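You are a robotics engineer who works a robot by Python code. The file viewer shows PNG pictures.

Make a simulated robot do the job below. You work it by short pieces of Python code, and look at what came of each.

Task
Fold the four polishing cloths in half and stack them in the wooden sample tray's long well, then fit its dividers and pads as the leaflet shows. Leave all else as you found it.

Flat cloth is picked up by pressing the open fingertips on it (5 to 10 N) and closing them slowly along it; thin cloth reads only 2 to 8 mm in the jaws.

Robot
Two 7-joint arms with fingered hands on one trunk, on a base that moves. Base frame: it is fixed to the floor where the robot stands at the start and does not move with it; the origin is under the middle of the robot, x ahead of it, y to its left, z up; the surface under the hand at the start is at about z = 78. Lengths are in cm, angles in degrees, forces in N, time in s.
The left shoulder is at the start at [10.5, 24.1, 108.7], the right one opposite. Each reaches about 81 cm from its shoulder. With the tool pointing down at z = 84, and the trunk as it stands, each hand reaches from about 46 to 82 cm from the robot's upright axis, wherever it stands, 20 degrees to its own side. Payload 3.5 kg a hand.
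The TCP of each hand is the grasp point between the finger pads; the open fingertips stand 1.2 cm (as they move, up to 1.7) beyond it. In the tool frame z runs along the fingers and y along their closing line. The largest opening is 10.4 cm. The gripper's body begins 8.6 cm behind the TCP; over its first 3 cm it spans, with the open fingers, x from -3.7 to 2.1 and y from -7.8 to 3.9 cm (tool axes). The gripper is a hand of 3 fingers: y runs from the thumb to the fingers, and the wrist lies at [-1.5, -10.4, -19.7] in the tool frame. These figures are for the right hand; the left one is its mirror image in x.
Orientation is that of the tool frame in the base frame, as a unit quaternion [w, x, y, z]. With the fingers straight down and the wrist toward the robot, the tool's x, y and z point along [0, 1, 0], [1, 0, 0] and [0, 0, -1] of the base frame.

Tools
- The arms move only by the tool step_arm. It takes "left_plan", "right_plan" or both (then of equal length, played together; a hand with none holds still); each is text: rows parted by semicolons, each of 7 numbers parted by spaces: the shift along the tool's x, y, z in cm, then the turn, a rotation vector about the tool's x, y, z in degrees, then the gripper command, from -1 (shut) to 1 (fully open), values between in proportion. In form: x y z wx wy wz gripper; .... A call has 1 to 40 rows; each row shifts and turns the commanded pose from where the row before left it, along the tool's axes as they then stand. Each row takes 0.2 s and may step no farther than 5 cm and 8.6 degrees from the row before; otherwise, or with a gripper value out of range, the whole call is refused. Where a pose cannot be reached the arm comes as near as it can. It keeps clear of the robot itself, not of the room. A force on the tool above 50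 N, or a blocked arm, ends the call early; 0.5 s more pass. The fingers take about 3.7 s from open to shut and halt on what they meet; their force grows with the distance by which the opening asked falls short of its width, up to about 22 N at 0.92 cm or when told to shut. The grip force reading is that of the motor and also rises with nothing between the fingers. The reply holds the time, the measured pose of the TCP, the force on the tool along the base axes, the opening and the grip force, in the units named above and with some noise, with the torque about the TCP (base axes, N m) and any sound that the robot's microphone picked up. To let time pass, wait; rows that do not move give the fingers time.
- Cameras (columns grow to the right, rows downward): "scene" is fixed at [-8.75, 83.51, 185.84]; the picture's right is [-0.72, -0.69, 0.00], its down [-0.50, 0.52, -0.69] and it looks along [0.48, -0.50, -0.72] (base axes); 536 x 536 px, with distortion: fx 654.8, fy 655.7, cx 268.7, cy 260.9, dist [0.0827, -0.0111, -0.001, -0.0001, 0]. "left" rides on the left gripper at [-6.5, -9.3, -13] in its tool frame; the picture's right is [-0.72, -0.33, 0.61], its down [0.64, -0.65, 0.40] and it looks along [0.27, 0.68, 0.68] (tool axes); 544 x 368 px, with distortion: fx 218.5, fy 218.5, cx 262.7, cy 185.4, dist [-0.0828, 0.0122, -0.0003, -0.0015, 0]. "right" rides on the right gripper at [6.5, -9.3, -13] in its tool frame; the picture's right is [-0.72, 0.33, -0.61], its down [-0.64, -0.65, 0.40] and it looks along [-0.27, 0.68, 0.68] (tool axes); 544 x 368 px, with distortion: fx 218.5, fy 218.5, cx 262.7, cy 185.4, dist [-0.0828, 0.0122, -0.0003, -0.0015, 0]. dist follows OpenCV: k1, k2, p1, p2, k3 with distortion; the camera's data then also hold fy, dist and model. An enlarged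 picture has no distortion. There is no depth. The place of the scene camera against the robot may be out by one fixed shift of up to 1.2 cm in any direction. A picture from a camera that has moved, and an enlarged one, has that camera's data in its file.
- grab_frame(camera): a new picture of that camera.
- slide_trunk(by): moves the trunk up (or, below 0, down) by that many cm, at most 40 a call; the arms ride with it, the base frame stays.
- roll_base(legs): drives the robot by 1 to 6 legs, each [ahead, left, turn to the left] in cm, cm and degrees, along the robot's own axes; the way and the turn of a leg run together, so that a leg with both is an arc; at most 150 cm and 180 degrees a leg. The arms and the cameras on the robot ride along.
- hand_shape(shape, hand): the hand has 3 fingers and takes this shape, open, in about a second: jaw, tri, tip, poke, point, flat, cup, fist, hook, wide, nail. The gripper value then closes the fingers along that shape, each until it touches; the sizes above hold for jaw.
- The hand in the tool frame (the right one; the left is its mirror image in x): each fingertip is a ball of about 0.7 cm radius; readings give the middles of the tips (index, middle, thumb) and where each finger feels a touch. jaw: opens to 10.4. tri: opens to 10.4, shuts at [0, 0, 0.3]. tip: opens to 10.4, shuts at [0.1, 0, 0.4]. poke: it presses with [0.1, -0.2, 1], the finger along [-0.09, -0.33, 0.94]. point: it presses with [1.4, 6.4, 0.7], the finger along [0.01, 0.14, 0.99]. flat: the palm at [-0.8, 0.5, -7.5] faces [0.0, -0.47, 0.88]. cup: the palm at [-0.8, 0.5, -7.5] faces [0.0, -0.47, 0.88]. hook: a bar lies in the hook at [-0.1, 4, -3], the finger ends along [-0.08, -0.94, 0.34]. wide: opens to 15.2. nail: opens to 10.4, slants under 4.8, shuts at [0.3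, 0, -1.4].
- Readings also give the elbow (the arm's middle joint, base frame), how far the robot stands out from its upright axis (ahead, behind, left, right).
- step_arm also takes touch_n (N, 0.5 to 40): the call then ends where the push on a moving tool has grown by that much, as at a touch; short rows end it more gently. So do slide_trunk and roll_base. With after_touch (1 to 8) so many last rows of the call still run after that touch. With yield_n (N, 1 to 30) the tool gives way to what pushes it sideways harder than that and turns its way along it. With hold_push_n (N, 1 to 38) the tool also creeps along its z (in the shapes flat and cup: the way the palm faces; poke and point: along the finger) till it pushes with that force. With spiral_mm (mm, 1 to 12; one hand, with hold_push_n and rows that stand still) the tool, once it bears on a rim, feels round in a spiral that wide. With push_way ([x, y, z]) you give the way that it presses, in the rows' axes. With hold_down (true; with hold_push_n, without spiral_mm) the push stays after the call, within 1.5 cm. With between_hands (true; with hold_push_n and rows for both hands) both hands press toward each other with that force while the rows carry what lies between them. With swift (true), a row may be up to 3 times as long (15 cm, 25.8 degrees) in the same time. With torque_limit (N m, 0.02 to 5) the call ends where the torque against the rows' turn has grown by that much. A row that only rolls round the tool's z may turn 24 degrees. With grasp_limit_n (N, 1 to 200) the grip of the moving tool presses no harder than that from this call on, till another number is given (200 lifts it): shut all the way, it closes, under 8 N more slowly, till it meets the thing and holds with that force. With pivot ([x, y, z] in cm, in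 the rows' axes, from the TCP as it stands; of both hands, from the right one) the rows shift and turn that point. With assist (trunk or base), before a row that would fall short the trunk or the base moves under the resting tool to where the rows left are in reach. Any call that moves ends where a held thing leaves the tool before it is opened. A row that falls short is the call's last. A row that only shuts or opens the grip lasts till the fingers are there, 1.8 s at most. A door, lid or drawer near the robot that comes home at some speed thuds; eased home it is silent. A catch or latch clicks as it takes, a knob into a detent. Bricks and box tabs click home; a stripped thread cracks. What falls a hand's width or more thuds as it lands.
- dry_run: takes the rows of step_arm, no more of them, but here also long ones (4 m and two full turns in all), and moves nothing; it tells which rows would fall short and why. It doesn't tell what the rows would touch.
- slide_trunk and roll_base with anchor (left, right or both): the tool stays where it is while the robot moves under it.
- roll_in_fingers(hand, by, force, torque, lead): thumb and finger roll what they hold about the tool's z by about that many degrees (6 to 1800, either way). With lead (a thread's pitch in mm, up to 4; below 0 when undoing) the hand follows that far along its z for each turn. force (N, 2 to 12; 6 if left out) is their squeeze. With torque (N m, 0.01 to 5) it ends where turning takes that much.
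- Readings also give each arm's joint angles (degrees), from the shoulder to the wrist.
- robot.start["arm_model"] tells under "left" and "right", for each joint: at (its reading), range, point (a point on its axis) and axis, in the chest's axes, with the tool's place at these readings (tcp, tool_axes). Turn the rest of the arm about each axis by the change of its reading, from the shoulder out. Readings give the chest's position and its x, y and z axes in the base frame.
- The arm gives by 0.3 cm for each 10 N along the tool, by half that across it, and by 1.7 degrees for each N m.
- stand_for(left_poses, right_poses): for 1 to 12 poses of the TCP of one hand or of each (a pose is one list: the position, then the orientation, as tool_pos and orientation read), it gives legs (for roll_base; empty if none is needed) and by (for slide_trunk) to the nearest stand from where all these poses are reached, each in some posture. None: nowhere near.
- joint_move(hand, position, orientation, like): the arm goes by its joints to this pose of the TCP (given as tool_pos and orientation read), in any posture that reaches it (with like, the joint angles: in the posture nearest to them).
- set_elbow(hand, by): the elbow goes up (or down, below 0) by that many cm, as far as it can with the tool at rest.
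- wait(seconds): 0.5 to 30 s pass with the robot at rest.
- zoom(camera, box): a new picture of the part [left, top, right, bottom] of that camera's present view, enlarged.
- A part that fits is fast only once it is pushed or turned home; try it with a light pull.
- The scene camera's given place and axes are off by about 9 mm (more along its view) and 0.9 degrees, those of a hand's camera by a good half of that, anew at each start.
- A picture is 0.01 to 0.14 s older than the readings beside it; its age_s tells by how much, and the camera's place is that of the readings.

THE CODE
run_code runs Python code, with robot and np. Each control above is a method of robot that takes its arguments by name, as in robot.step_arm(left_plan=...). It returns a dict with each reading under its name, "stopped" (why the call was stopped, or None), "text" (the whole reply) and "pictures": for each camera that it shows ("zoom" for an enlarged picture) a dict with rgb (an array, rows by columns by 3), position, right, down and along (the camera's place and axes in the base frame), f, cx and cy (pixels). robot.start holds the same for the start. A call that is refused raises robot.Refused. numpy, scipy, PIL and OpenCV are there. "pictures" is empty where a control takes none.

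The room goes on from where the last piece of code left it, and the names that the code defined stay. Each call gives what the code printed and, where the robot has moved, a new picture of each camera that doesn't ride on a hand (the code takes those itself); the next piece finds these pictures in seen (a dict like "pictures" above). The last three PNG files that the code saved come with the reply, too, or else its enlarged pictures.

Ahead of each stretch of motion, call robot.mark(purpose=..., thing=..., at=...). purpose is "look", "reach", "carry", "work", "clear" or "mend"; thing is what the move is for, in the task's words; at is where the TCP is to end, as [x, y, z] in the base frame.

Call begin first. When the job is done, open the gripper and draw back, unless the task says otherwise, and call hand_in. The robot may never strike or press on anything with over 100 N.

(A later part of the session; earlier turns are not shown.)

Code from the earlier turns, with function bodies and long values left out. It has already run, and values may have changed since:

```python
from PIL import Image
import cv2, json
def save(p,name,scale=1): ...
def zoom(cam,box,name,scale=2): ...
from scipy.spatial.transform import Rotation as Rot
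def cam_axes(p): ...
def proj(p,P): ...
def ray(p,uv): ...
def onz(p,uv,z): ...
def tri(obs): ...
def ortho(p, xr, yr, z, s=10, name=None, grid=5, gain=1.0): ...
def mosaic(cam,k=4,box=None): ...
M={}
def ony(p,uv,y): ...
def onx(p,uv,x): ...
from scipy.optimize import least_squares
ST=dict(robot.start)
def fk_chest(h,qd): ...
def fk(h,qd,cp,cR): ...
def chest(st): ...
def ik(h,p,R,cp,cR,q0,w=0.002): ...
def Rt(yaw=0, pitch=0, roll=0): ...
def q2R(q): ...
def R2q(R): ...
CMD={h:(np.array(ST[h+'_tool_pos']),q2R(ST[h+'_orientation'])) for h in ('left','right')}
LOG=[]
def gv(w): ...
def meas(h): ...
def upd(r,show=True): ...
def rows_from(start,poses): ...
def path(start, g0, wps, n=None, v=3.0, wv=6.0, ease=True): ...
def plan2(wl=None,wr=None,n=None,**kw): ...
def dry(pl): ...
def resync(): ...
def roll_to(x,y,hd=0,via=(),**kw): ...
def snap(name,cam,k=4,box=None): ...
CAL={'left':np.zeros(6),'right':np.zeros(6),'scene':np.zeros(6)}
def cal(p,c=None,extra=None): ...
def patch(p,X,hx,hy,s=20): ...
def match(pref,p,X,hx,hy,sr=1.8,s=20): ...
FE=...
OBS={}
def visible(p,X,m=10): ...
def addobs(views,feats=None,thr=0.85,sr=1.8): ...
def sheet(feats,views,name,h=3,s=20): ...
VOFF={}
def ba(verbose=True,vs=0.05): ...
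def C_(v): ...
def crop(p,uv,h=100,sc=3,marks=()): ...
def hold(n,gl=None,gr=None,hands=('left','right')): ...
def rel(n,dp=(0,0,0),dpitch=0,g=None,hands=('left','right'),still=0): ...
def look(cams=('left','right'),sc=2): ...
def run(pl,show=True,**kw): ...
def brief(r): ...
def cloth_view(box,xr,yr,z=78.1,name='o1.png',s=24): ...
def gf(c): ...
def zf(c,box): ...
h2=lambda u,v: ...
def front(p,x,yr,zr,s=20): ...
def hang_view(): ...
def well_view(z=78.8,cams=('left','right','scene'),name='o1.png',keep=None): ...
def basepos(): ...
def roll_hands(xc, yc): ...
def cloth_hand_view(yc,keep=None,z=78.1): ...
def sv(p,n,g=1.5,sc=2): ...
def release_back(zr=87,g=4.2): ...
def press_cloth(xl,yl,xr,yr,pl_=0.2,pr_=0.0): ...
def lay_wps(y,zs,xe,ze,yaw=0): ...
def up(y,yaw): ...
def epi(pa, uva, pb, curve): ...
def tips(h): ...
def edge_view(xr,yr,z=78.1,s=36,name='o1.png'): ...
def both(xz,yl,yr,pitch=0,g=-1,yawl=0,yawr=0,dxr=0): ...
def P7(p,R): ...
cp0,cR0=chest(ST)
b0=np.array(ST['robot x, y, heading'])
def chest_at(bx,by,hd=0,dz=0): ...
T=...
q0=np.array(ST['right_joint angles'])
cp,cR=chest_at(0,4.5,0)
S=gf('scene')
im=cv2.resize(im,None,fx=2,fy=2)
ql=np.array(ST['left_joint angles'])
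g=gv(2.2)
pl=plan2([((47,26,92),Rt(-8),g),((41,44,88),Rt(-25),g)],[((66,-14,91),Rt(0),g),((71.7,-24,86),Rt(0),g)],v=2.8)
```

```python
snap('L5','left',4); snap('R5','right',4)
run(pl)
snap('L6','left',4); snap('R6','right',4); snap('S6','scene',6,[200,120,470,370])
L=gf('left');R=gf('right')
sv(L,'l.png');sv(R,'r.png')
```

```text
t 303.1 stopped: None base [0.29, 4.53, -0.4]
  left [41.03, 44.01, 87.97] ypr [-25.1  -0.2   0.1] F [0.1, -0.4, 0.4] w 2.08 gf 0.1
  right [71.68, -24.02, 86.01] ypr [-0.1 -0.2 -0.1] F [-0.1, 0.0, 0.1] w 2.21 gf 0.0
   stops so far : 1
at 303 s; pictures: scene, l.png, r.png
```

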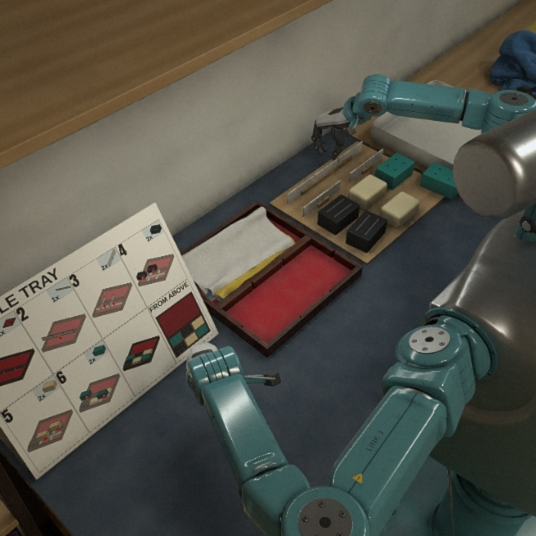

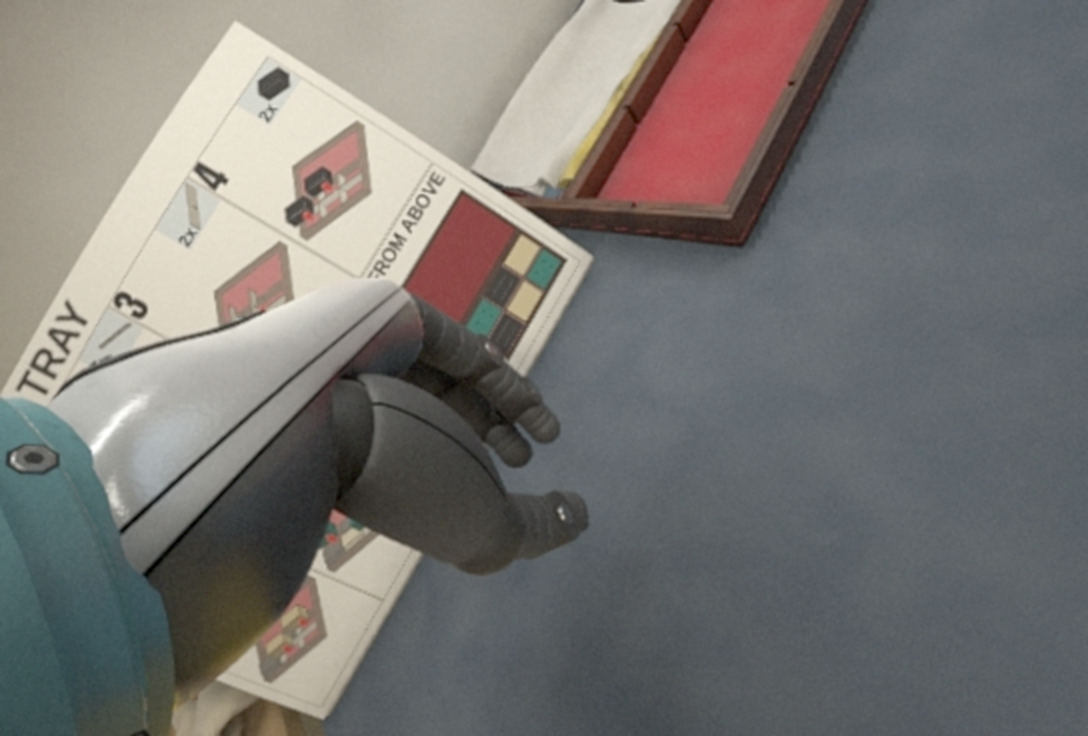

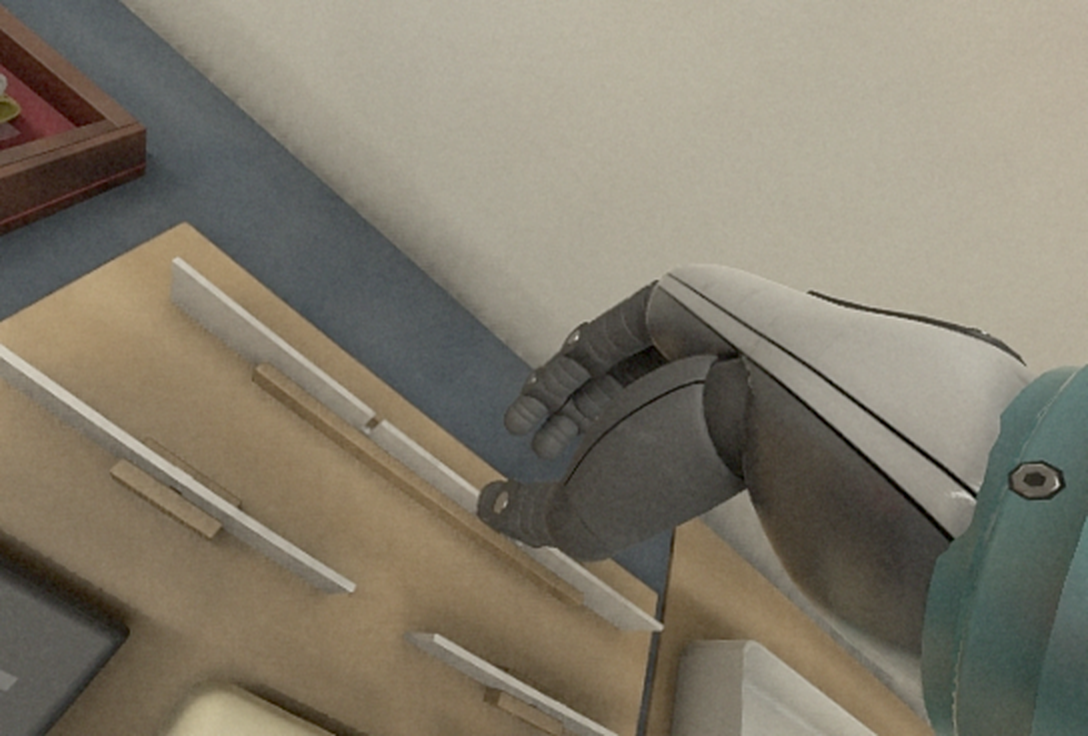

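```python
from scipy.ndimage import map_coordinates, gaussian_filter
def opatch(p,X,h,s):
    n=int(round(2*h*s)); a=h-(np.arange(n)+.5)/s
    XX,YY=np.meshgrid(X[0]+a,X[1]+a,indexing='ij')
    uv=proj(p,np.stack([XX,YY,np.full_like(XX,X[2])],-1)).astype(np.float32)
    return cv2.remap(np.asarray(p['rgb']).astype(np.uint8),uv[...,0],uv[...,1],cv2.INTER_CUBIC)
def segfit(p,X,segs,sr=0.45,h=1.9,s=50):
    im=opatch(p,X,h,s).astype(float); gl=np.log(im.sum(-1)+25)
    gx=gaussian_filter(gl,1.5,order=(1,0)); gy=gaussian_filter(gl,1.5,order=(0,1))
    ds=np.arange(-sr,sr+1e-6,0.01); DX,DY=np.meshgrid(ds,ds,indexing='ij'); sc=np.zeros_like(DX)
    for (a,b,wt) in segs:
        a=np.array(a,float);b=np.array(b,float); t=(b-a)/np.linalg.norm(b-a); nrm=np.array([-t[1],t[0]]); acc=0
        pts=np.linspace(a,b,8)
        for q in pts:
            r=(h-(q[0]+DX))*s-.5; c=(h-(q[1]+DY))*s-.5
            acc=acc+map_coordinates(gx,[r,c],order=1)*nrm[0]+map_coordinates(gy,[r,c],order=1)*nrm[1]
        sc+=wt*np.sqrt(np.abs(acc/8)+1e-4)
    i,j=np.unravel_index(sc.argmax(),sc.shape)
    return np.array([X[0]+ds[i],X[1]+ds[j],X[2]]),sc.max()
def showfit(items,name,h=1.3,s=70,cols=6,gain=2.0):
    tiles=[]
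    for lab,p,X,segs in items:
        im=opatch(p,X,h,s); im=np.clip(255*(im/255.)**(1/gain),0,255).astype(np.uint8).copy(); ov=im.copy()
        for a,b,_ in segs:
            f=lambda q:(int(round(((h-q[1])*s-.5)*16)),int(round(((h-q[0])*s-.5)*16)))
            cv2.line(ov,f(a),f(b),(0,255,0),1,cv2.LINE_AA,4)
        im=cv2.addWeighted(im,0.45,ov,0.55,0)
        cv2.putText(im,lab,(2,12),0,0.42,(255,255,0),1); tiles.append(im)
    while len(tiles)%cols: tiles.append(np.zeros_like(tiles[0]))
    Image.fromarray(np.vstack([np.hstack(tiles[i:i+cols]) for i in range(0,len(tiles),cols)])).save(name)
def rotsegs(segs,deg):
    c,s_=np.cos(np.radians(deg)),np.sin(np.radians(deg)); Rm=np.array([[c,-s_],[s_,c]])
    return [(Rm@np.array(a),Rm@np.array(b),w) for a,b,w in segs]
w2=0.22;dp=0.6
slot=[((-dp+.08,w2),(-.08,w2),1),((-dp+.08,-w2),(-.08,-w2),1),((0,-w2+.06),(0,w2-.06),1),((-dp,w2+.1),(-dp,w2+.8),.6),((-dp,-w2-.1),(-dp,-w2-.8),.6)]
SG={'sL':rotsegs(slot,90.4),'sR':rotsegs(slot,-89.6),'fL':rotsegs(slot,.4),'fR':rotsegs(slot,.4),'nL':rotsegs(slot,180.4),'nR':rotsegs(slot,180.4)}
X0={'sL':(51.1,26.7,81),'sR':(51.25,-2.9,81),'fL':(58.2,16.7,81),'fR':(58.25,7.1,81),'nL':(44.15,16.65,81),'nR':(44.15,7.05,81)}
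def seen_ok(p,X):
    if not visible(p,X,25): return False
    return opatch(p,X,0.9,10).sum(-1).min()>0
FIT={}; items=[]
for f in SG:
    for v in ['L0','R0','L1','R1','L2','R2','L4','R4','L5','R5','L6','S6']:
        p=C_(v)
        if not seen_ok(p,X0[f]): continue
        X,sc=segfit(p,X0[f],SG[f]); FIT[(f,v)]=(X,sc,proj(p,X)); items.append(('%s %s %.2f %.2f'%(f,v,X[0],X[1]),p,X,SG[f]))
print(len(items))
n=(len(items)+1)//2
showfit(items[:n],'a.png'); showfit(items[n:],'b.png')
```

```text
46
at 303 s; pictures: a.png, b.png
```

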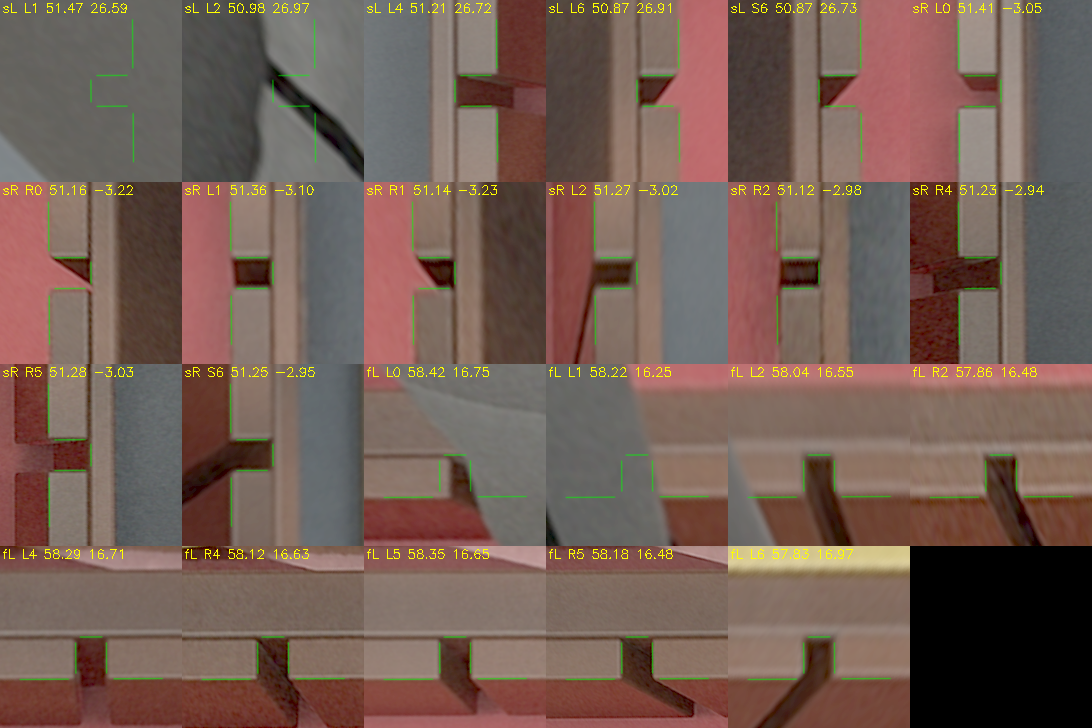

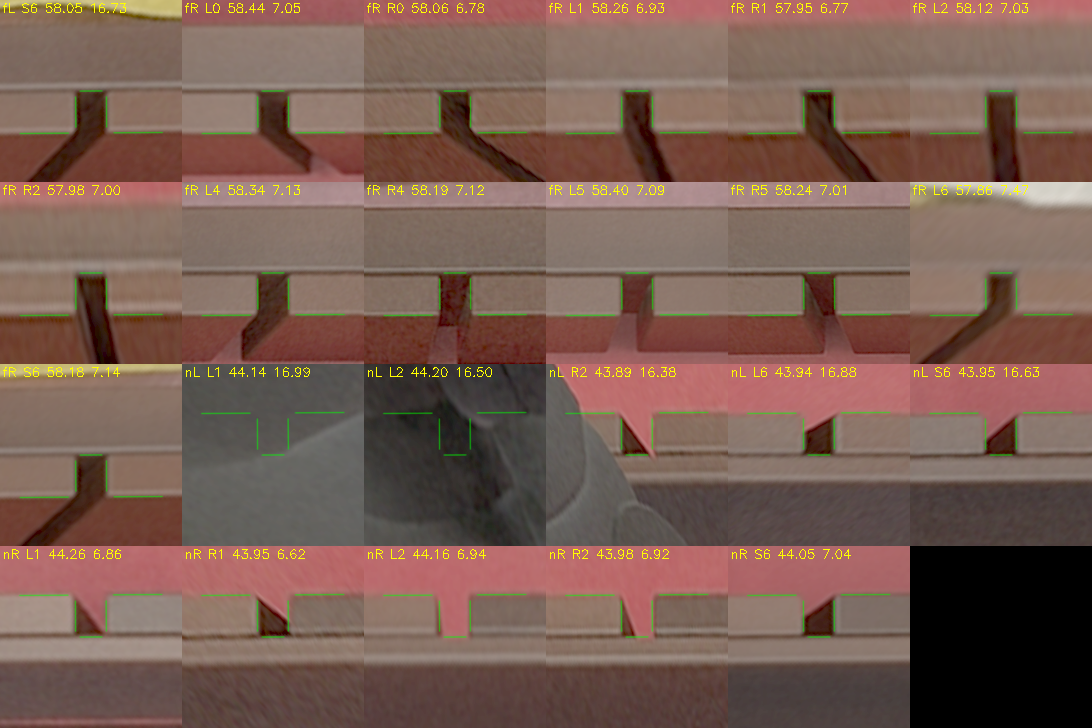

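```python
bad={('sL','L1'),('sL','L2'),('fL','L0'),('fL','L1'),('nL','L1'),('nL','L2')}
for f in SG: FE[f]=(list(X0[f]),1,1,'S6')
for k,(X,sc,uv) in FIT.items():
    if k not in bad: OBS[k]=uv
addobs(['L4','R4','L5','R5','R6','S6'],feats=['g1','g2','k1','k2','bNL','bFL'],thr=0.85,sr=0.9)
ba()
```

```text
g1 ['R4 0.14', 'R5 0.08', 'S6 0.90']
g2 ['S6 0.47']
k1 ['R4 0.94', 'R5 0.93', 'S6 0.97']
k2 ['S6 0.95']
bNL ['S6 0.94']
bFL ['L4 0.96', 'R4 0.71', 'L5 0.97', 'R5 0.91', 'R6 0.99', 'S6 0.97']
left [-0.35 -0.33  0.09  0.1   0.39  0.45] +- [0.22 0.18 0.25 0.09 0.1  0.09]
right [-0.19 -0.08  0.09 -0.04 -0.43 -0.41] +- [0.22 0.2  0.24 0.08 0.1  0.08]
scene [ 0.42  0.4   1.45  0.02  0.35 -0.21] +- [0.3  0.36 0.32 0.13 0.11 0.08]
g1 [ 59.08 -35.15  82.72] +- [0.2  0.19 0.31] 6
g2 [ 48.   -40.46  82.88] +- [0.2  0.19 0.31] 3
k1 [ 58.62 -12.79  82.73] +- [0.18 0.18 0.29] 10
k2 [ 50.04 -12.74  82.8 ] +- [0.18 0.18 0.29] 8
txtR [66.91  4.41 78.5 ] +- [0.17 0.18 0.29] 8
txtM [66.88  9.88 78.49] +- [0.17 0.18 0.29] 6
txtL [68.05 19.82 78.44] +- [0.17 0.18 0.29] 4
bNL [45.03 -6.55 78.54] +- [0.18 0.19 0.29] 9
bFL [74.84 -6.2  78.34] +- [0.17 0.18 0.3 ] 13
pinkFR [ 41.62 -11.93  78.06] +- [0.18 0.19 0.29] 6
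greyFL [ 41.87 -15.76  78.06] +- [0.18 0.19 0.29] 6
greyFR [ 41.6  -40.52  78.08] +- [0.2  0.19 0.31] 6
pinkFL [42.61 13.13 77.9 ] +- [0.17 0.18 0.29] 4
blueFL [42.09 41.79 77.44] +- [0.23 0.2  0.32] 4
yelFR [40.85 44.96 77.75] +- [0.18 0.19 0.3 ] 3
sL [51.17 26.86 80.71] +- [0.17 0.18 0.29] 3
sR [51.4  -2.93 80.74] +- [0.17 0.18 0.29] 9
fL [58.36 16.81 80.64] +- [0.16 0.18 0.29] 8
fR [58.42  7.19 80.67] +- [0.17 0.18 0.29] 12
nL [44.22 16.69 80.69] +- [0.17 0.18 0.29] 3
nR [44.25  7.07 80.72] +- [0.17 0.18 0.29] 5
rms px 3.4221285213884345 [(('k1', 'S0'), [1.5, 2.6]), (('k1', 'L1'), [1.4, 2.8]), (('k1', 'R1'), [-2.6, 0.1]), (('k2', 'S0'), [0.4, 2.3]), (('k2', 'L1'), [2.8, 0.8]), (('txtR', 'S1'), [3.7, 1.5]), (('txtL', 'S0'), [-24.2, -6.9]), (('bNL', 'L1'), [3.5, 1.0]), (('bFL', 'L1'), [-0.3, 4.5]), (('bFL', 'R1'), [-3.4, -0.2]), (('bFL', 'S1'), [1.0, 3.9]), (('greyFL', 'R0'), [-2.1, 3.3]), (('greyFL', 'S0'), [-2.8, -3.2]), (('greyFL', 'L1'), [-3.0, -6.2]), (('greyFL', 'R1'), [5.7, -1.4]), (('pinkFL', 'S0'), [-21.3, -5.2]), (('blueFL', 'S1'), [4.8, 1.7]), (('blueFL', 'S0'), [-22.1, -1.6]), (('blueFL', 'L1'), [-2.6, -17.0]), (('yelFR', 'S1'), [25.8, 1.8]), (('g1', 'L1'), [-2.4, -2.1]), (('g1', 'S2'), [1.9, 4.7]), (('bNL', 'R2'), [-0.1, -2.1]), (('bFL', 'L2'), [0.1, 2.6]), (('bFL', 'R2'), [-2.6, -0.6]), (('greyFL', 'R2'), [-1.1, 3.3]), (('greyFL', 'S2'), [2.8, 2.2]), (('greyFR', 'S2'), [1.6, 2.4]), (('blueFL', 'S2'), [4.5, 2.4]), (('sR', 'L0'), [-0.4, 2.1]), (('sR', 'R0'), [4.8, -0.8]), (('fR', 'R0'), [5.4, -1.0]), (('fR', 'R1'), [2.1, -0.6]), (('g1', 'S6'), [1.3, 4.7]), (('bNL', 'S6'), [-0.4, -2.2]), (('bFL', 'R5'), [2.8, 1.2]), (('bFL', 'S6'), [0.4, -2.8])]
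{'L0': [-0.0, -0.03, 0.07, 0.08, 0.03, 0.02], 'R0': [-0.08, 0.1, -0.08, -0.18, -0.04, 0.1], 'L1': [0.07, 0.01, -0.09, -0.03, 0.01, 0.04], 'R1': [0.04, -0.01, 0.05, -0.01, 0.01, -0.07], 'L2': [-0.01, -0.0, -0.02, -0.05, 0.0, 0.04], 'R2': [-0.06, -0.01, 0.0, 0.08, -0.07, 0.05], 'L4': [-0.01, 0.01, -0.02, 0.0, -0.0, -0.01], 'R4': [0.02, -0.01, -0.02, 0.02, 0.0, -0.04], 'L5': [-0.04, 0.02, 0.02, 0.0, -0.01, -0.03], 'R5': [-0.02, 0.04, 0.03, 0.02, 0.0, -0.05], 'L6': [0.0, -0.02, 0.04, 0.0, -0.02, -0.05], 'R6': [0.16, -0.12, 0.01, -0.01, 0.09, 0.02]}
at 303 s; pictures: none, as the robot has not moved
```

```python
rec=[l for l in LOG if l.get('t',0)>=298 and 'left_fingertips' in l]
TIP={h:np.mean([l[h+'_fingertips'] for l in rec],0) for h in('left','right')}
print(len(rec),TIP)
POSE={'4':{h:(M[h[0].upper()+'4']['tool']) for h in('left','right')},'5':{h:(M[h[0].upper()+'5']['tool']) for h in('left','right')},'6':{h:(M[h[0].upper()+'6']['tool']) for h in('left','right')}}
def ballview(p,X,r=1.3,n=220):
    c=np.array(p['position']); d=X-c; D=np.linalg.norm(d); d/=D
    e1=np.array(p['right'])-d*np.dot(p['right'],d); e1/=np.linalg.norm(e1); e2=np.cross(d,e1)
    a=(np.arange(n)+.5-n/2)/(n/2)*r; U,V=np.meshgrid(a,a)
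    uv=proj(p,X+U[...,None]*e1+V[...,None]*e2).astype(np.float32)
    return cv2.remap(p['rgb'].astype(np.uint8),uv[...,0],uv[...,1],cv2.INTER_CUBIC),e1,e2
tiles=[];BV={}
for v in ['R4','L4','R5','L5','R6','L6']:
    p=C_(v)
    for h in('left','right'):
        P,Rm=POSE[v[1]][h]
        for i in (0,1):
            X=P+Rm@TIP[h][i]
            if not visible(p,X,60) or np.linalg.norm(X-p['position'])>30: continue
            im,e1,e2=ballview(p,X); BV[(v,h,i)]=(im,e1,e2,X)
            im=np.clip(255*(im/255.)**(1/2.0),0,255).astype(np.uint8).copy()
            cv2.circle(im,(110,110),int(0.7/1.3*110),(0,255,0),1,cv2.LINE_AA); cv2.putText(im,'%s %s %d'%(v,h,i),(2,12),0,0.45,(255,255,0),1); tiles.append(im)
while len(tiles)%5: tiles.append(np.zeros_like(tiles[0]))
Image.fromarray(np.vstack([np.hstack(tiles[i:i+5]) for i in range(0,len(tiles),5)])).save('a.png')
```

```text
3 {'left': array([[-0.58,  1.79,  0.37],
       [ 1.03,  1.8 ,  0.41],
       [-0.01, -1.94,  0.26]]), 'right': array([[ 0.62,  1.86,  0.42],
       [-1.1 ,  1.8 ,  0.42],
       [ 0.02, -1.9 ,  0.34]])}
at 303 s; pictures: a.png
```

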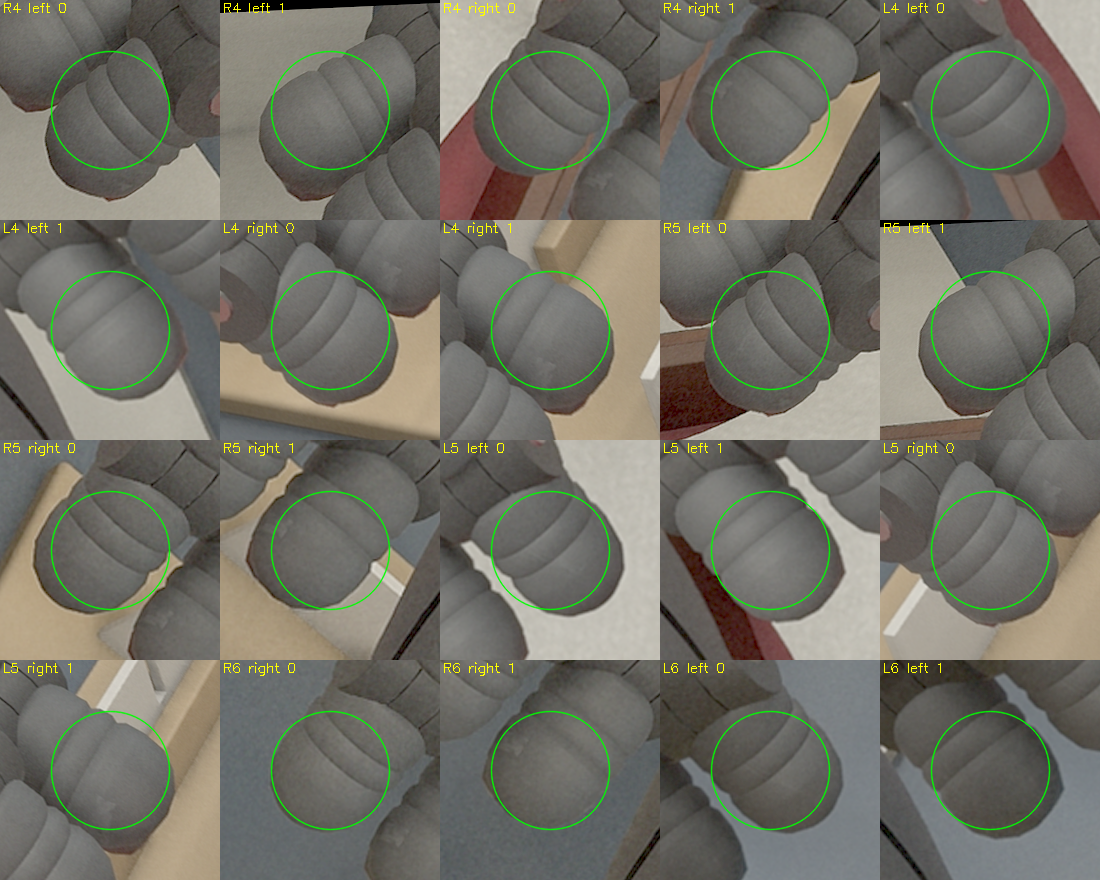

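```python
ims=[ortho(C_(v),(63,75),(-42,-6),80.6,30,None,grid=1,gain=1.6) for v in('R6','S6','R5')]
Image.fromarray(np.vstack(ims)).save('a.png')
```

```text
at 303 s; pictures: a.png
```

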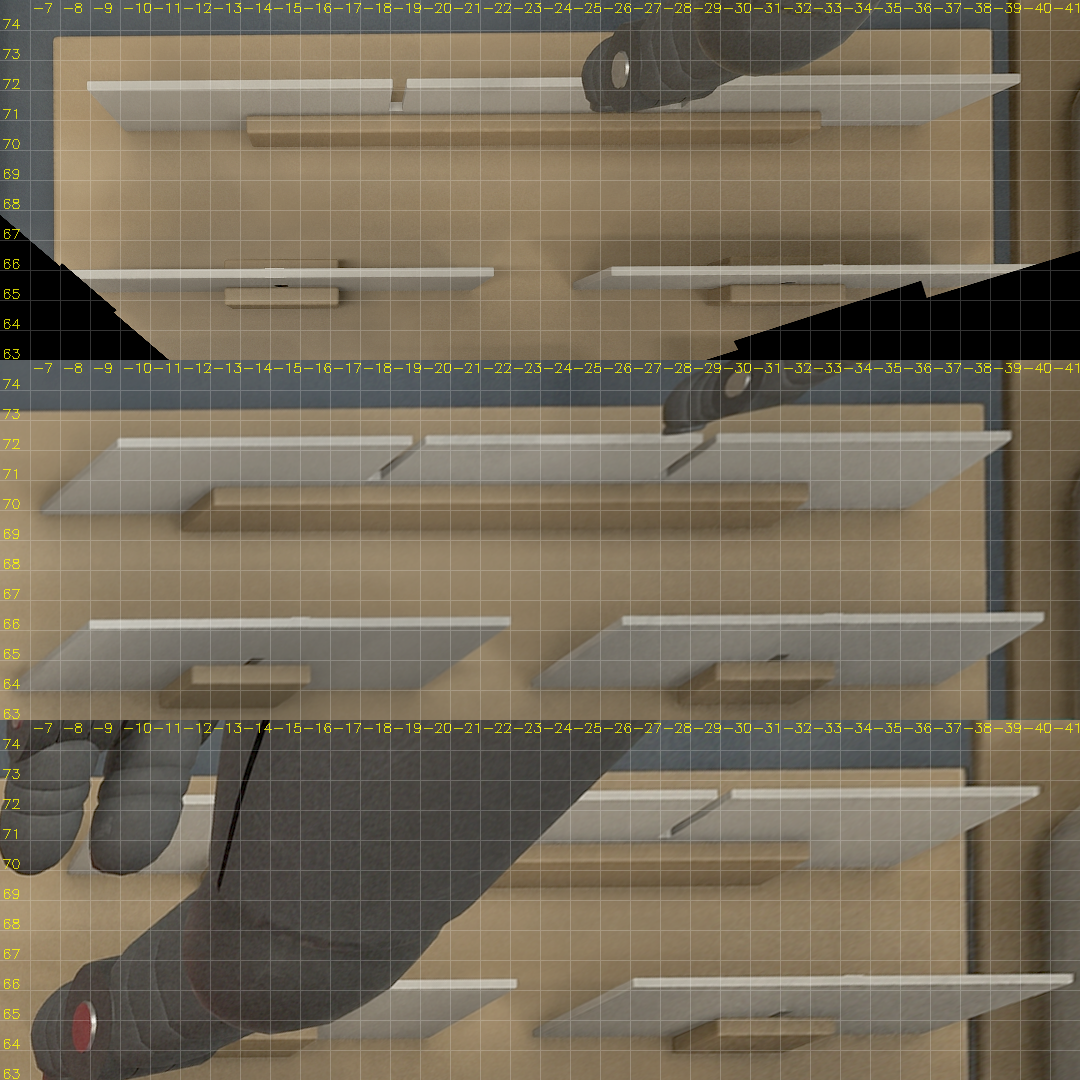

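```python
t2=0.14
endseg=[((-0.9,t2),(-0.08,t2),1),((-0.9,-t2),(-0.08,-t2),1),((0,-t2+.04),(0,t2-.04),1.3)]
notch=[((-1.0,t2),(-0.3,t2),.6),((-1.0,-t2),(-0.3,-t2),.6),((1.0,t2),(0.3,t2),.6),((1.0,-t2),(0.3,-t2),.6),((0.22,-t2+.04),(0.22,t2-.04),1),((-0.22,-t2+.04),(-0.22,t2-.04),1)]
SG2={'dL':rotsegs(endseg,90.4),'dR':rotsegs(endseg,-89.6),'dnL':rotsegs(notch,90.4),'dnR':rotsegs(notch,90.4),'aL':rotsegs(endseg,90.4),'aR':rotsegs(endseg,-89.6),'bL':rotsegs(endseg,90.4),'bR':rotsegs(endseg,-89.6)}
X2={'dL':(71.7,-9.25,81.5),'dR':(71.9,-38.8,81.5),'dnL':(71.75,-19.2,81.5),'dnR':(71.85,-28.8,81.5),'aL':(65.7,-8.2,81.5),'aR':(65.75,-22.2,81.5),'bL':(65.8,-25.9,81.5),'bR':(65.9,-39.9,81.5)}
items=[];FIT2={}
for f in SG2:
    for v in ['L0','R0','L4','R4','L5','R5','R6','S6']:
        p=C_(v)
        if not seen_ok(p,X2[f]): continue
        X,sc=segfit(p,X2[f],SG2[f],sr=0.55); FIT2[(f,v)]=(X,sc,proj(p,X)); items.append(('%s %s %.2f %.2f'%(f,v,X[0],X[1]),p,X,SG2[f]))
print(len(items)); n=(len(items)+1)//2
showfit(items[:n],'a.png',gain=1.4); showfit(items[n:],'b.png',gain=1.4)
```

```text
49
at 303 s; pictures: a.png, b.png
```

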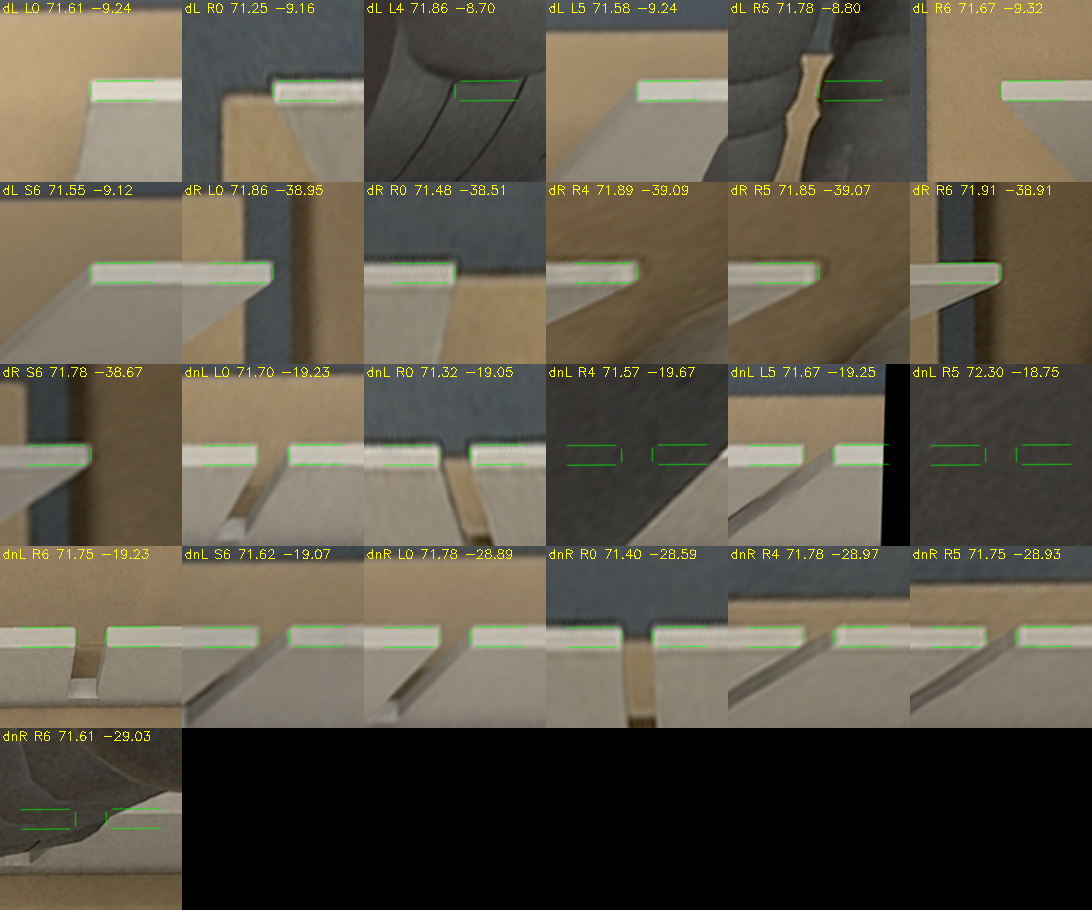

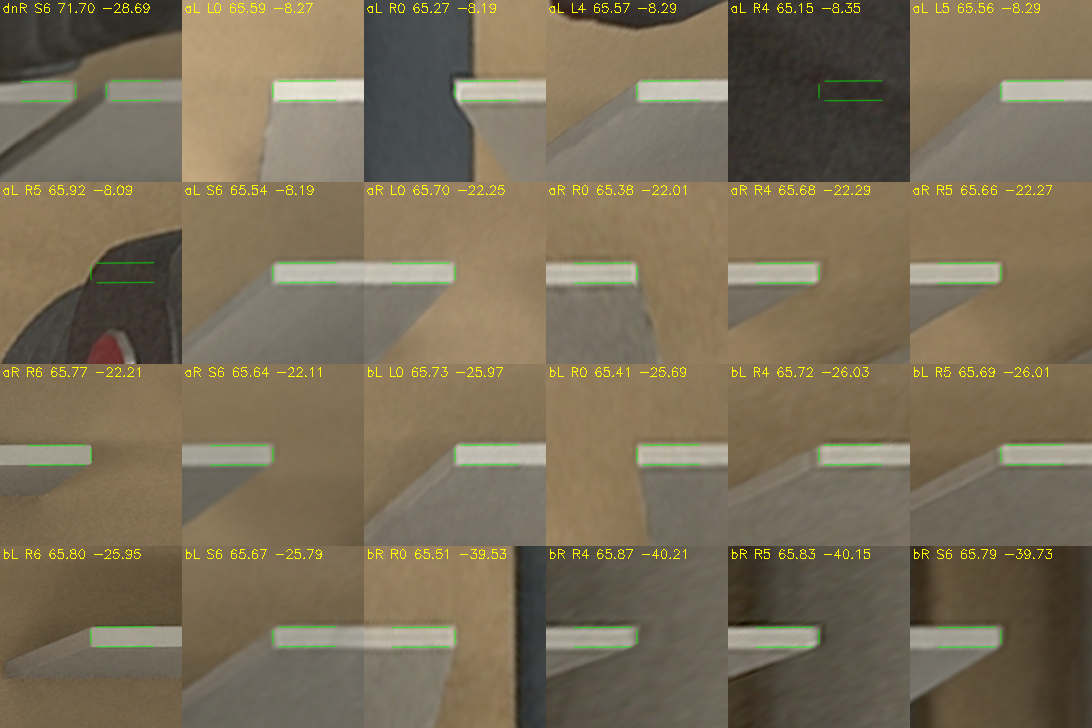

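```python
bad|={('dL','L4'),('dL','R5'),('dnL','R4'),('dnL','R5'),('dnR','R6'),('aL','R4'),('aL','R5')}
OB2={k:v[2] for k,v in list(FIT.items())+list(FIT2.items()) if k not in bad}
PT2={**{f:np.array(X0[f],float) for f in X0},**{f:np.array(X2[f],float) for f in X2}}
# fingertip centres as seen (offsets read from the ball views, cm, right/down)
TO={('R4','left',0):(-0.03,0.30),('R4','left',1):(-0.10,0.29),('R4','right',0):(-0.15,0.04),('R4','right',1):(-0.20,-0.03),('L4','left',0):(0.14,0.04),('L4','left',1):(0.14,0.07),('L4','right',0):(0.05,0.14),('L4','right',1):(0.02,0.22),
    ('R5','left',0):(-0.03,0.25),('R5','left',1):(-0.11,0.26),('R5','right',0):(-0.16,0.02),('R5','right',1):(-0.22,-0.03),('L5','left',0):(0.13,0.03),('L5','left',1):(0.13,0.08),('L5','right',0):(0.06,0.13),('L5','right',1):(0.02,0.22)}
TOBS={k:proj(C_(k[0]),BV[k][3]+o[0]*BV[k][1]+o[1]*BV[k][2]) for k,o in TO.items()}
def ba2(vs=0.05,verbose=True):
    fs=list(PT2); keys=list(OB2); views=sorted({k[1] for k in keys if M[k[1]]['cam']!='scene'}); cams=['left','right','scene']
    def unpack(x):
        C={c:x[6*i:6*i+6] for i,c in enumerate(cams)}; o=18
        V={v:x[o+6*i:o+6*i+6] for i,v in enumerate(views)}; o+=6*len(views)
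        X={f:x[o+3*i:o+3*i+3] for i,f in enumerate(fs)}; o+=3*len(fs); return C,V,X,x[o:o+3]
    def res(x):
        C,V,X,dt=unpack(x); r=[]
        cs={v:(cal(M[v],C[M[v]['cam']]+np.r_[0,0,0,V[v][3:]],V[v][:3]) if v in V else cal(M[v],C[M[v]['cam']])) for v in {k[1] for k in keys}}
        for f,v in keys: r+=list((proj(cs[v],X[f])-OB2[(f,v)])/0.6)
        for (v,h,i),uv in TOBS.items():
            P,Rm=POSE[v[1]][h]; t=TIP[h][i]+dt*([1,1,1] if h=='right' else [-1,1,1])
            r+=list((proj(cal(M[v],C[M[v]['cam']]),P+Rm@t)-uv)/(4.0 if h==M[v]['cam'] else 6.0))
        r+=list((dt-[0,0,0.1])/np.array([.04,.07,.1]))
        for grp in(list(X0),list(X2)):
            z=np.array([X[f][2] for f in grp]); r+=list((z-z.mean())/0.02)
        for c in cams: r+=list(C[c]/(np.array([.35,.35,.45,.35,.35,.35]) if c!='scene' else np.array([.8,.8,1.2,.6,.6,.6])))
        for v in views:
            k=2.0 if v in('R0','R1','R2') else 1.0
            r+=list(V[v]/(k*np.array([vs,vs,vs,.08,.08,.08])))
        return np.array(r)
    x0=np.r_[np.concatenate([CAL[c] for c in cams]),np.zeros(6*len(views)),np.concatenate([PT2[f] for f in fs]),0,0,0.1]
    s=least_squares(res,x0,loss='soft_l1',f_scale=2.0)
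    C,V,X,dt=unpack(s.x); CAL.update({c:C[c].copy() for c in cams}); PT2.update({f:X[f].copy() for f in fs}); VOFF.clear(); VOFF.update({v:V[v].copy() for v in views})
    sd=np.sqrt(np.diag(np.linalg.inv(s.jac.T@s.jac))); Cs,Vs,Xs,_=unpack(sd)
    if verbose:
        for c in cams: print(c,C[c],'+-',Cs[c])
        for f in fs: print(f,X[f],'+-',Xs[f],len([k for k in keys if k[0]==f]))
        e=s.fun[:2*len(keys)].reshape(-1,2)*0.6
        print('dt',dt,'rms px',np.sqrt((e**2).mean()),[(k,ee.round(1).tolist()) for k,ee in zip(keys,e) if np.abs(ee).max()>1.5])
        print({v:V[v].round(2).tolist() for v in views})
ba2()
d=lambda a,b:np.linalg.norm(PT2[a]-PT2[b]); ang=lambda a,b:np.degrees(np.arctan2(-(PT2[a]-PT2[b])[0],(PT2[a]-PT2[b])[1]))
print('slots',d('sL','sR'),ang('sL','sR'),'div',d('dL','dR'),ang('dL','dR'),'short',d('aL','aR'),d('bL','bR'),'slots',d('fL','nL'),d('fR','nR'),'notches',d('dnL','dnR'),d('fL','fR'))
```

```text
left [-0.37 -0.32 -0.07  0.19  0.18  0.5 ] +- [0.08 0.07 0.1  0.07 0.08 0.07]
right [-0.06 -0.03 -0.09  0.21 -0.49 -0.22] +- [0.07 0.07 0.1  0.1  0.08 0.07]
scene [ 0.26  0.29  1.32  0.03  0.41 -0.12] +- [0.24 0.24 0.24 0.09 0.09 0.08]
sL [51.19 26.88 80.91] +- [0.08 0.04 0.11] 3
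sR [51.39 -2.89 80.92] +- [0.08 0.03 0.11] 9
fL [58.33 16.85 80.91] +- [0.08 0.04 0.11] 8
fR [58.39  7.25 80.91] +- [0.08 0.03 0.11] 12
nL [44.22 16.74 80.9 ] +- [0.08 0.04 0.11] 3
nR [44.26  7.12 80.92] +- [0.08 0.04 0.11] 5
dL [71.51 -9.13 81.7 ] +- [0.08 0.04 0.11] 5
dR [ 71.7  -38.65  81.7 ] +- [0.1  0.07 0.12] 6
dnL [ 71.58 -19.08  81.7 ] +- [0.09 0.04 0.11] 5
dnR [ 71.64 -28.68  81.7 ] +- [0.1  0.06 0.11] 5
aL [65.5  -8.16 81.7 ] +- [0.08 0.04 0.11] 5
aR [ 65.58 -22.06  81.71] +- [0.09 0.04 0.11] 6
bL [ 65.62 -25.78  81.7 ] +- [0.09 0.05 0.11] 6
bR [ 65.71 -39.68  81.71] +- [0.1  0.07 0.11] 4
dt [0.   0.01 0.12] rms px 0.1655403558950922 []
{'L0': [-0.01, -0.01, -0.0, 0.02, 0.03, 0.04], 'L1': [-0.01, -0.0, -0.01, -0.0, 0.02, 0.02], 'L2': [-0.02, 0.02, -0.02, -0.02, 0.01, 0.05], 'L4': [0.02, -0.0, -0.01, 0.01, -0.01, 0.04], 'L5': [-0.02, 0.03, 0.01, -0.02, -0.01, -0.01], 'L6': [0.02, -0.03, 0.05, 0.01, -0.03, -0.1], 'R0': [-0.03, -0.02, -0.01, -0.23, 0.03, 0.01], 'R1': [-0.02, -0.03, -0.05, -0.12, 0.07, -0.02], 'R2': [-0.06, -0.03, -0.01, 0.04, -0.07, -0.05], 'R4': [0.03, -0.03, -0.02, 0.02, -0.03, -0.01], 'R5': [-0.01, 0.04, -0.0, 0.04, -0.02, -0.04], 'R6': [0.03, 0.01, 0.03, 0.02, 0.03, 0.04]}
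slots 29.768848029975295 0.38543003953945904 div 29.52418017566042 0.3646993172296118 short 13.898429079708746 13.904850689173454 slots 14.105807292385425 14.139686080314284 notches 9.599785188713184 9.601757942795164
at 303 s; pictures: none, as the robot has not moved
```

```python
robot.mark(purpose="reach",thing="long divider",at=[71.65,-23.9,81.2])
YW=0.38
def goR(wps,n=None,v=2.5,show=True,**kw): return run(plan2(None,wps,n=n,v=v),show,**kw)
def holdR(n,g=None): return hold(n,gr=g,hands=('right',))
goR([((71.65,-23.89,83),Rt(YW),gv(1.7)),((71.65,-23.89,81.2),Rt(YW),gv(1.4))],n=7)
print(np.round(tips('right'),2))
b=zf('right',[190,170,326,262]); sv(b,'a.png',1.6,2)
r=run(rel(4,g=-1,still=2,hands=('right',)))
print(r['right_ft_torque'],r['right_fingertips'],r.get('right_touch'))
b=zf('right',[190,170,326,262]); sv(b,'b.png',1.6,2)
```

```text
t 304.8 stopped: None base [0.29, 4.53, -0.4]
  left [40.99, 43.99, 87.98] ypr [-25.1  -0.1   0.2] F [0.1, -0.4, 0.4] w 2.08 gf 0.0
  right [71.67, -23.94, 81.26] ypr [ 0.4 -0.2 -0.1] F [0.4, 0.5, 0.0] w 1.52 gf 0.0
   stops so far : 1
[[ 72.9  -23.31  80.86]
 [ 73.1  -25.05  80.83]
 [ 70.22 -23.96  80.96]]
t 308.1 stopped: None base [0.29, 4.53, -0.4]
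  left [41.0, 44.0, 87.98] ypr [-25.1  -0.1   0.2] F [0.2, -0.5, 0.3] w 2.08 gf 0.0
  right [71.66, -23.77, 81.29] ypr [ 0.3 -0.1 -0.1] F [0.8, -0.7, -0.1] w 0.59 gf 22.5
   left_mean force : [0.17, -0.53, 0.18]
   right_mean force : [-0.11, 0.19, 0.05]
   right_touch : [[0.9, 0.28, 0.31], [-1.16, 0.33, 0.23], [0.13, 0.05, 0.19]]
   stops so far : 1
[0.01, -0.04, -0.06] [[0.86, 0.69, 0.32], [-1.1, 0.75, 0.13], [0.16, -0.52, 0.09]] [[0.9, 0.28, 0.31], [-1.16, 0.33, 0.23], [0.13, 0.05, 0.19]]
at 308 s; pictures: scene, a.png, b.png
```

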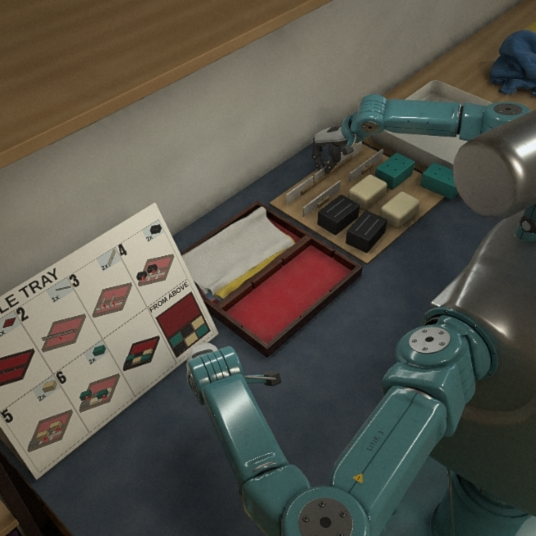

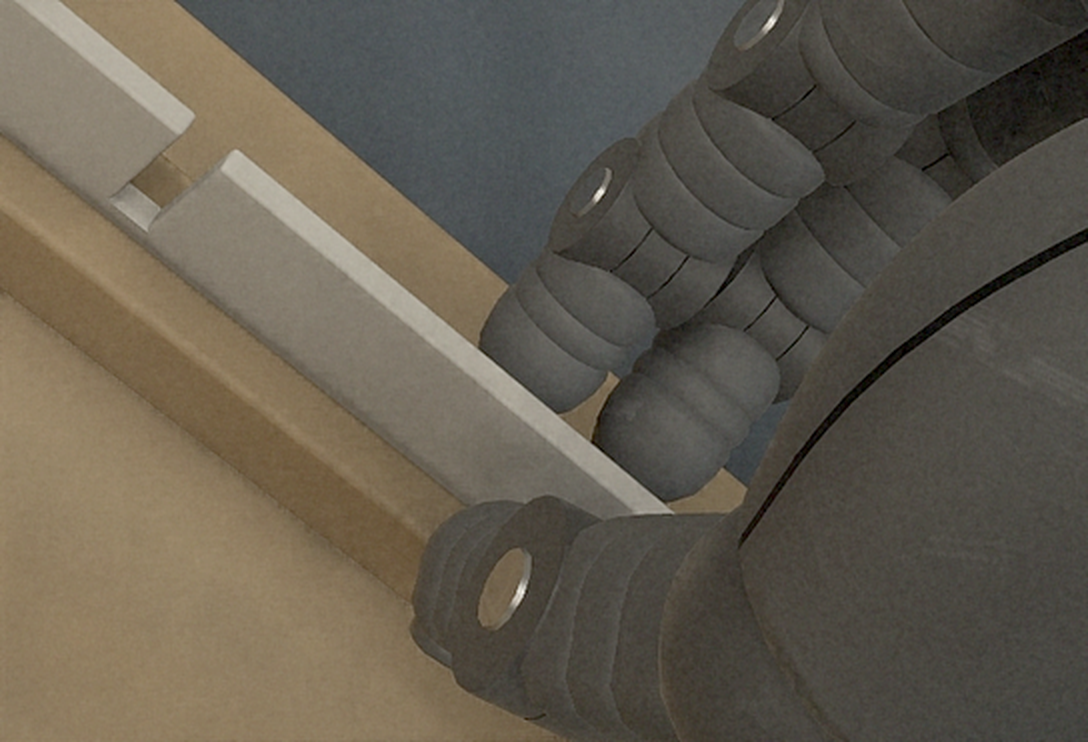

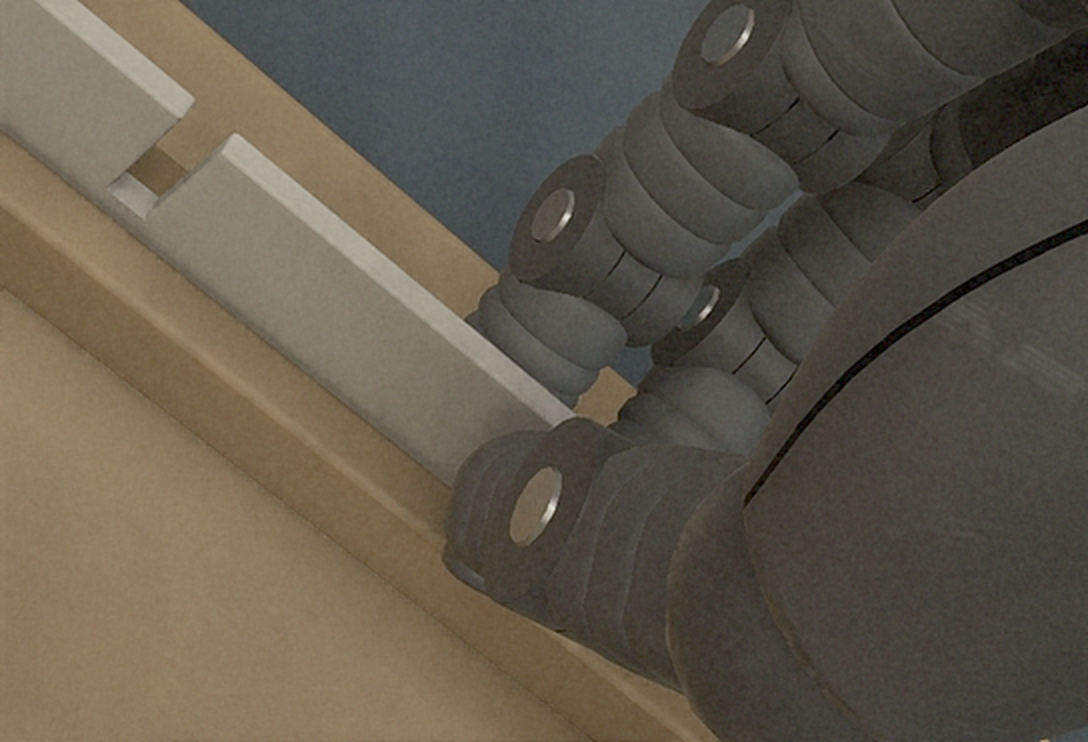

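```python
robot.mark(purpose="carry",thing="long divider",at=[51.2,12.1,81.3])
p0=CMD['right'][0].copy(); print(p0)
tgt=np.array([p0[0]-20.315-0.1,-23.89+35.885,0])
r=goR([(p0+[0,0,1.6],Rt(YW),-1)],n=4)
if not r['stopped']:
    r=goR([(p0+[-0.6,0.5,4.5],Rt(YW),-1),((66,-16,88.2),Rt(YW),-1),((55,5,87.5),Rt(YW),-1),((tgt[0]+0.3,tgt[1]-0.4,85.6),Rt(YW),-1),((tgt[0],tgt[1],84.3),Rt(YW),-1)],v=2.6)
print(r['right_ft_torque'],r['right_fingertips'],r.get('right_touch'))
snap('R7','right',4); snap('S7','scene',6,[200,200,380,370]); snap('L7','left',4,[230,0,480,140])
R=gf('right'); sv(R,'r.png')
```

```text
[ 71.66 -23.77  81.29]
t 309.8 stopped: None base [0.29, 4.53, -0.4]
  left [40.99, 43.99, 87.98] ypr [-25.1  -0.1   0.2] F [0.2, -0.5, 0.2] w 2.08 gf 0.1
  right [71.64, -23.92, 82.85] ypr [ 0.4 -0.2 -0.1] F [0.0, 0.3, -0.5] w 0.56 gf 22.5
   right_touch : [[0.51, 0.24, 0.21], [-1.11, 0.33, 0.2], [0.02, -0.12, 0.04]]
   stops so far : 1
t 314.9 stopped: None base [0.29, 4.53, -0.4]
  left [40.98, 43.99, 88.0] ypr [-25.1  -0.1   0.2] F [0.2, -0.5, 0.2] w 2.08 gf 0.1
  right [51.23, 12.03, 84.2] ypr [0.4 0.4 0.2] F [0.1, 0.2, -0.3] w 0.53 gf 22.0
   right_touch : [[0.4, 0.34, 0.19], [-1.11, 0.34, 0.18], [0.02, 0.03, 0.25]]
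   stops so far : 1
[-0.04, 0.02, -0.02] [[0.36, 0.75, 0.3], [-1.14, 0.76, 0.19], [-0.02, -0.42, 0.1]] [[0.4, 0.34, 0.19], [-1.11, 0.34, 0.18], [0.02, 0.03, 0.25]]
at 315 s; pictures: scene, r.png
```

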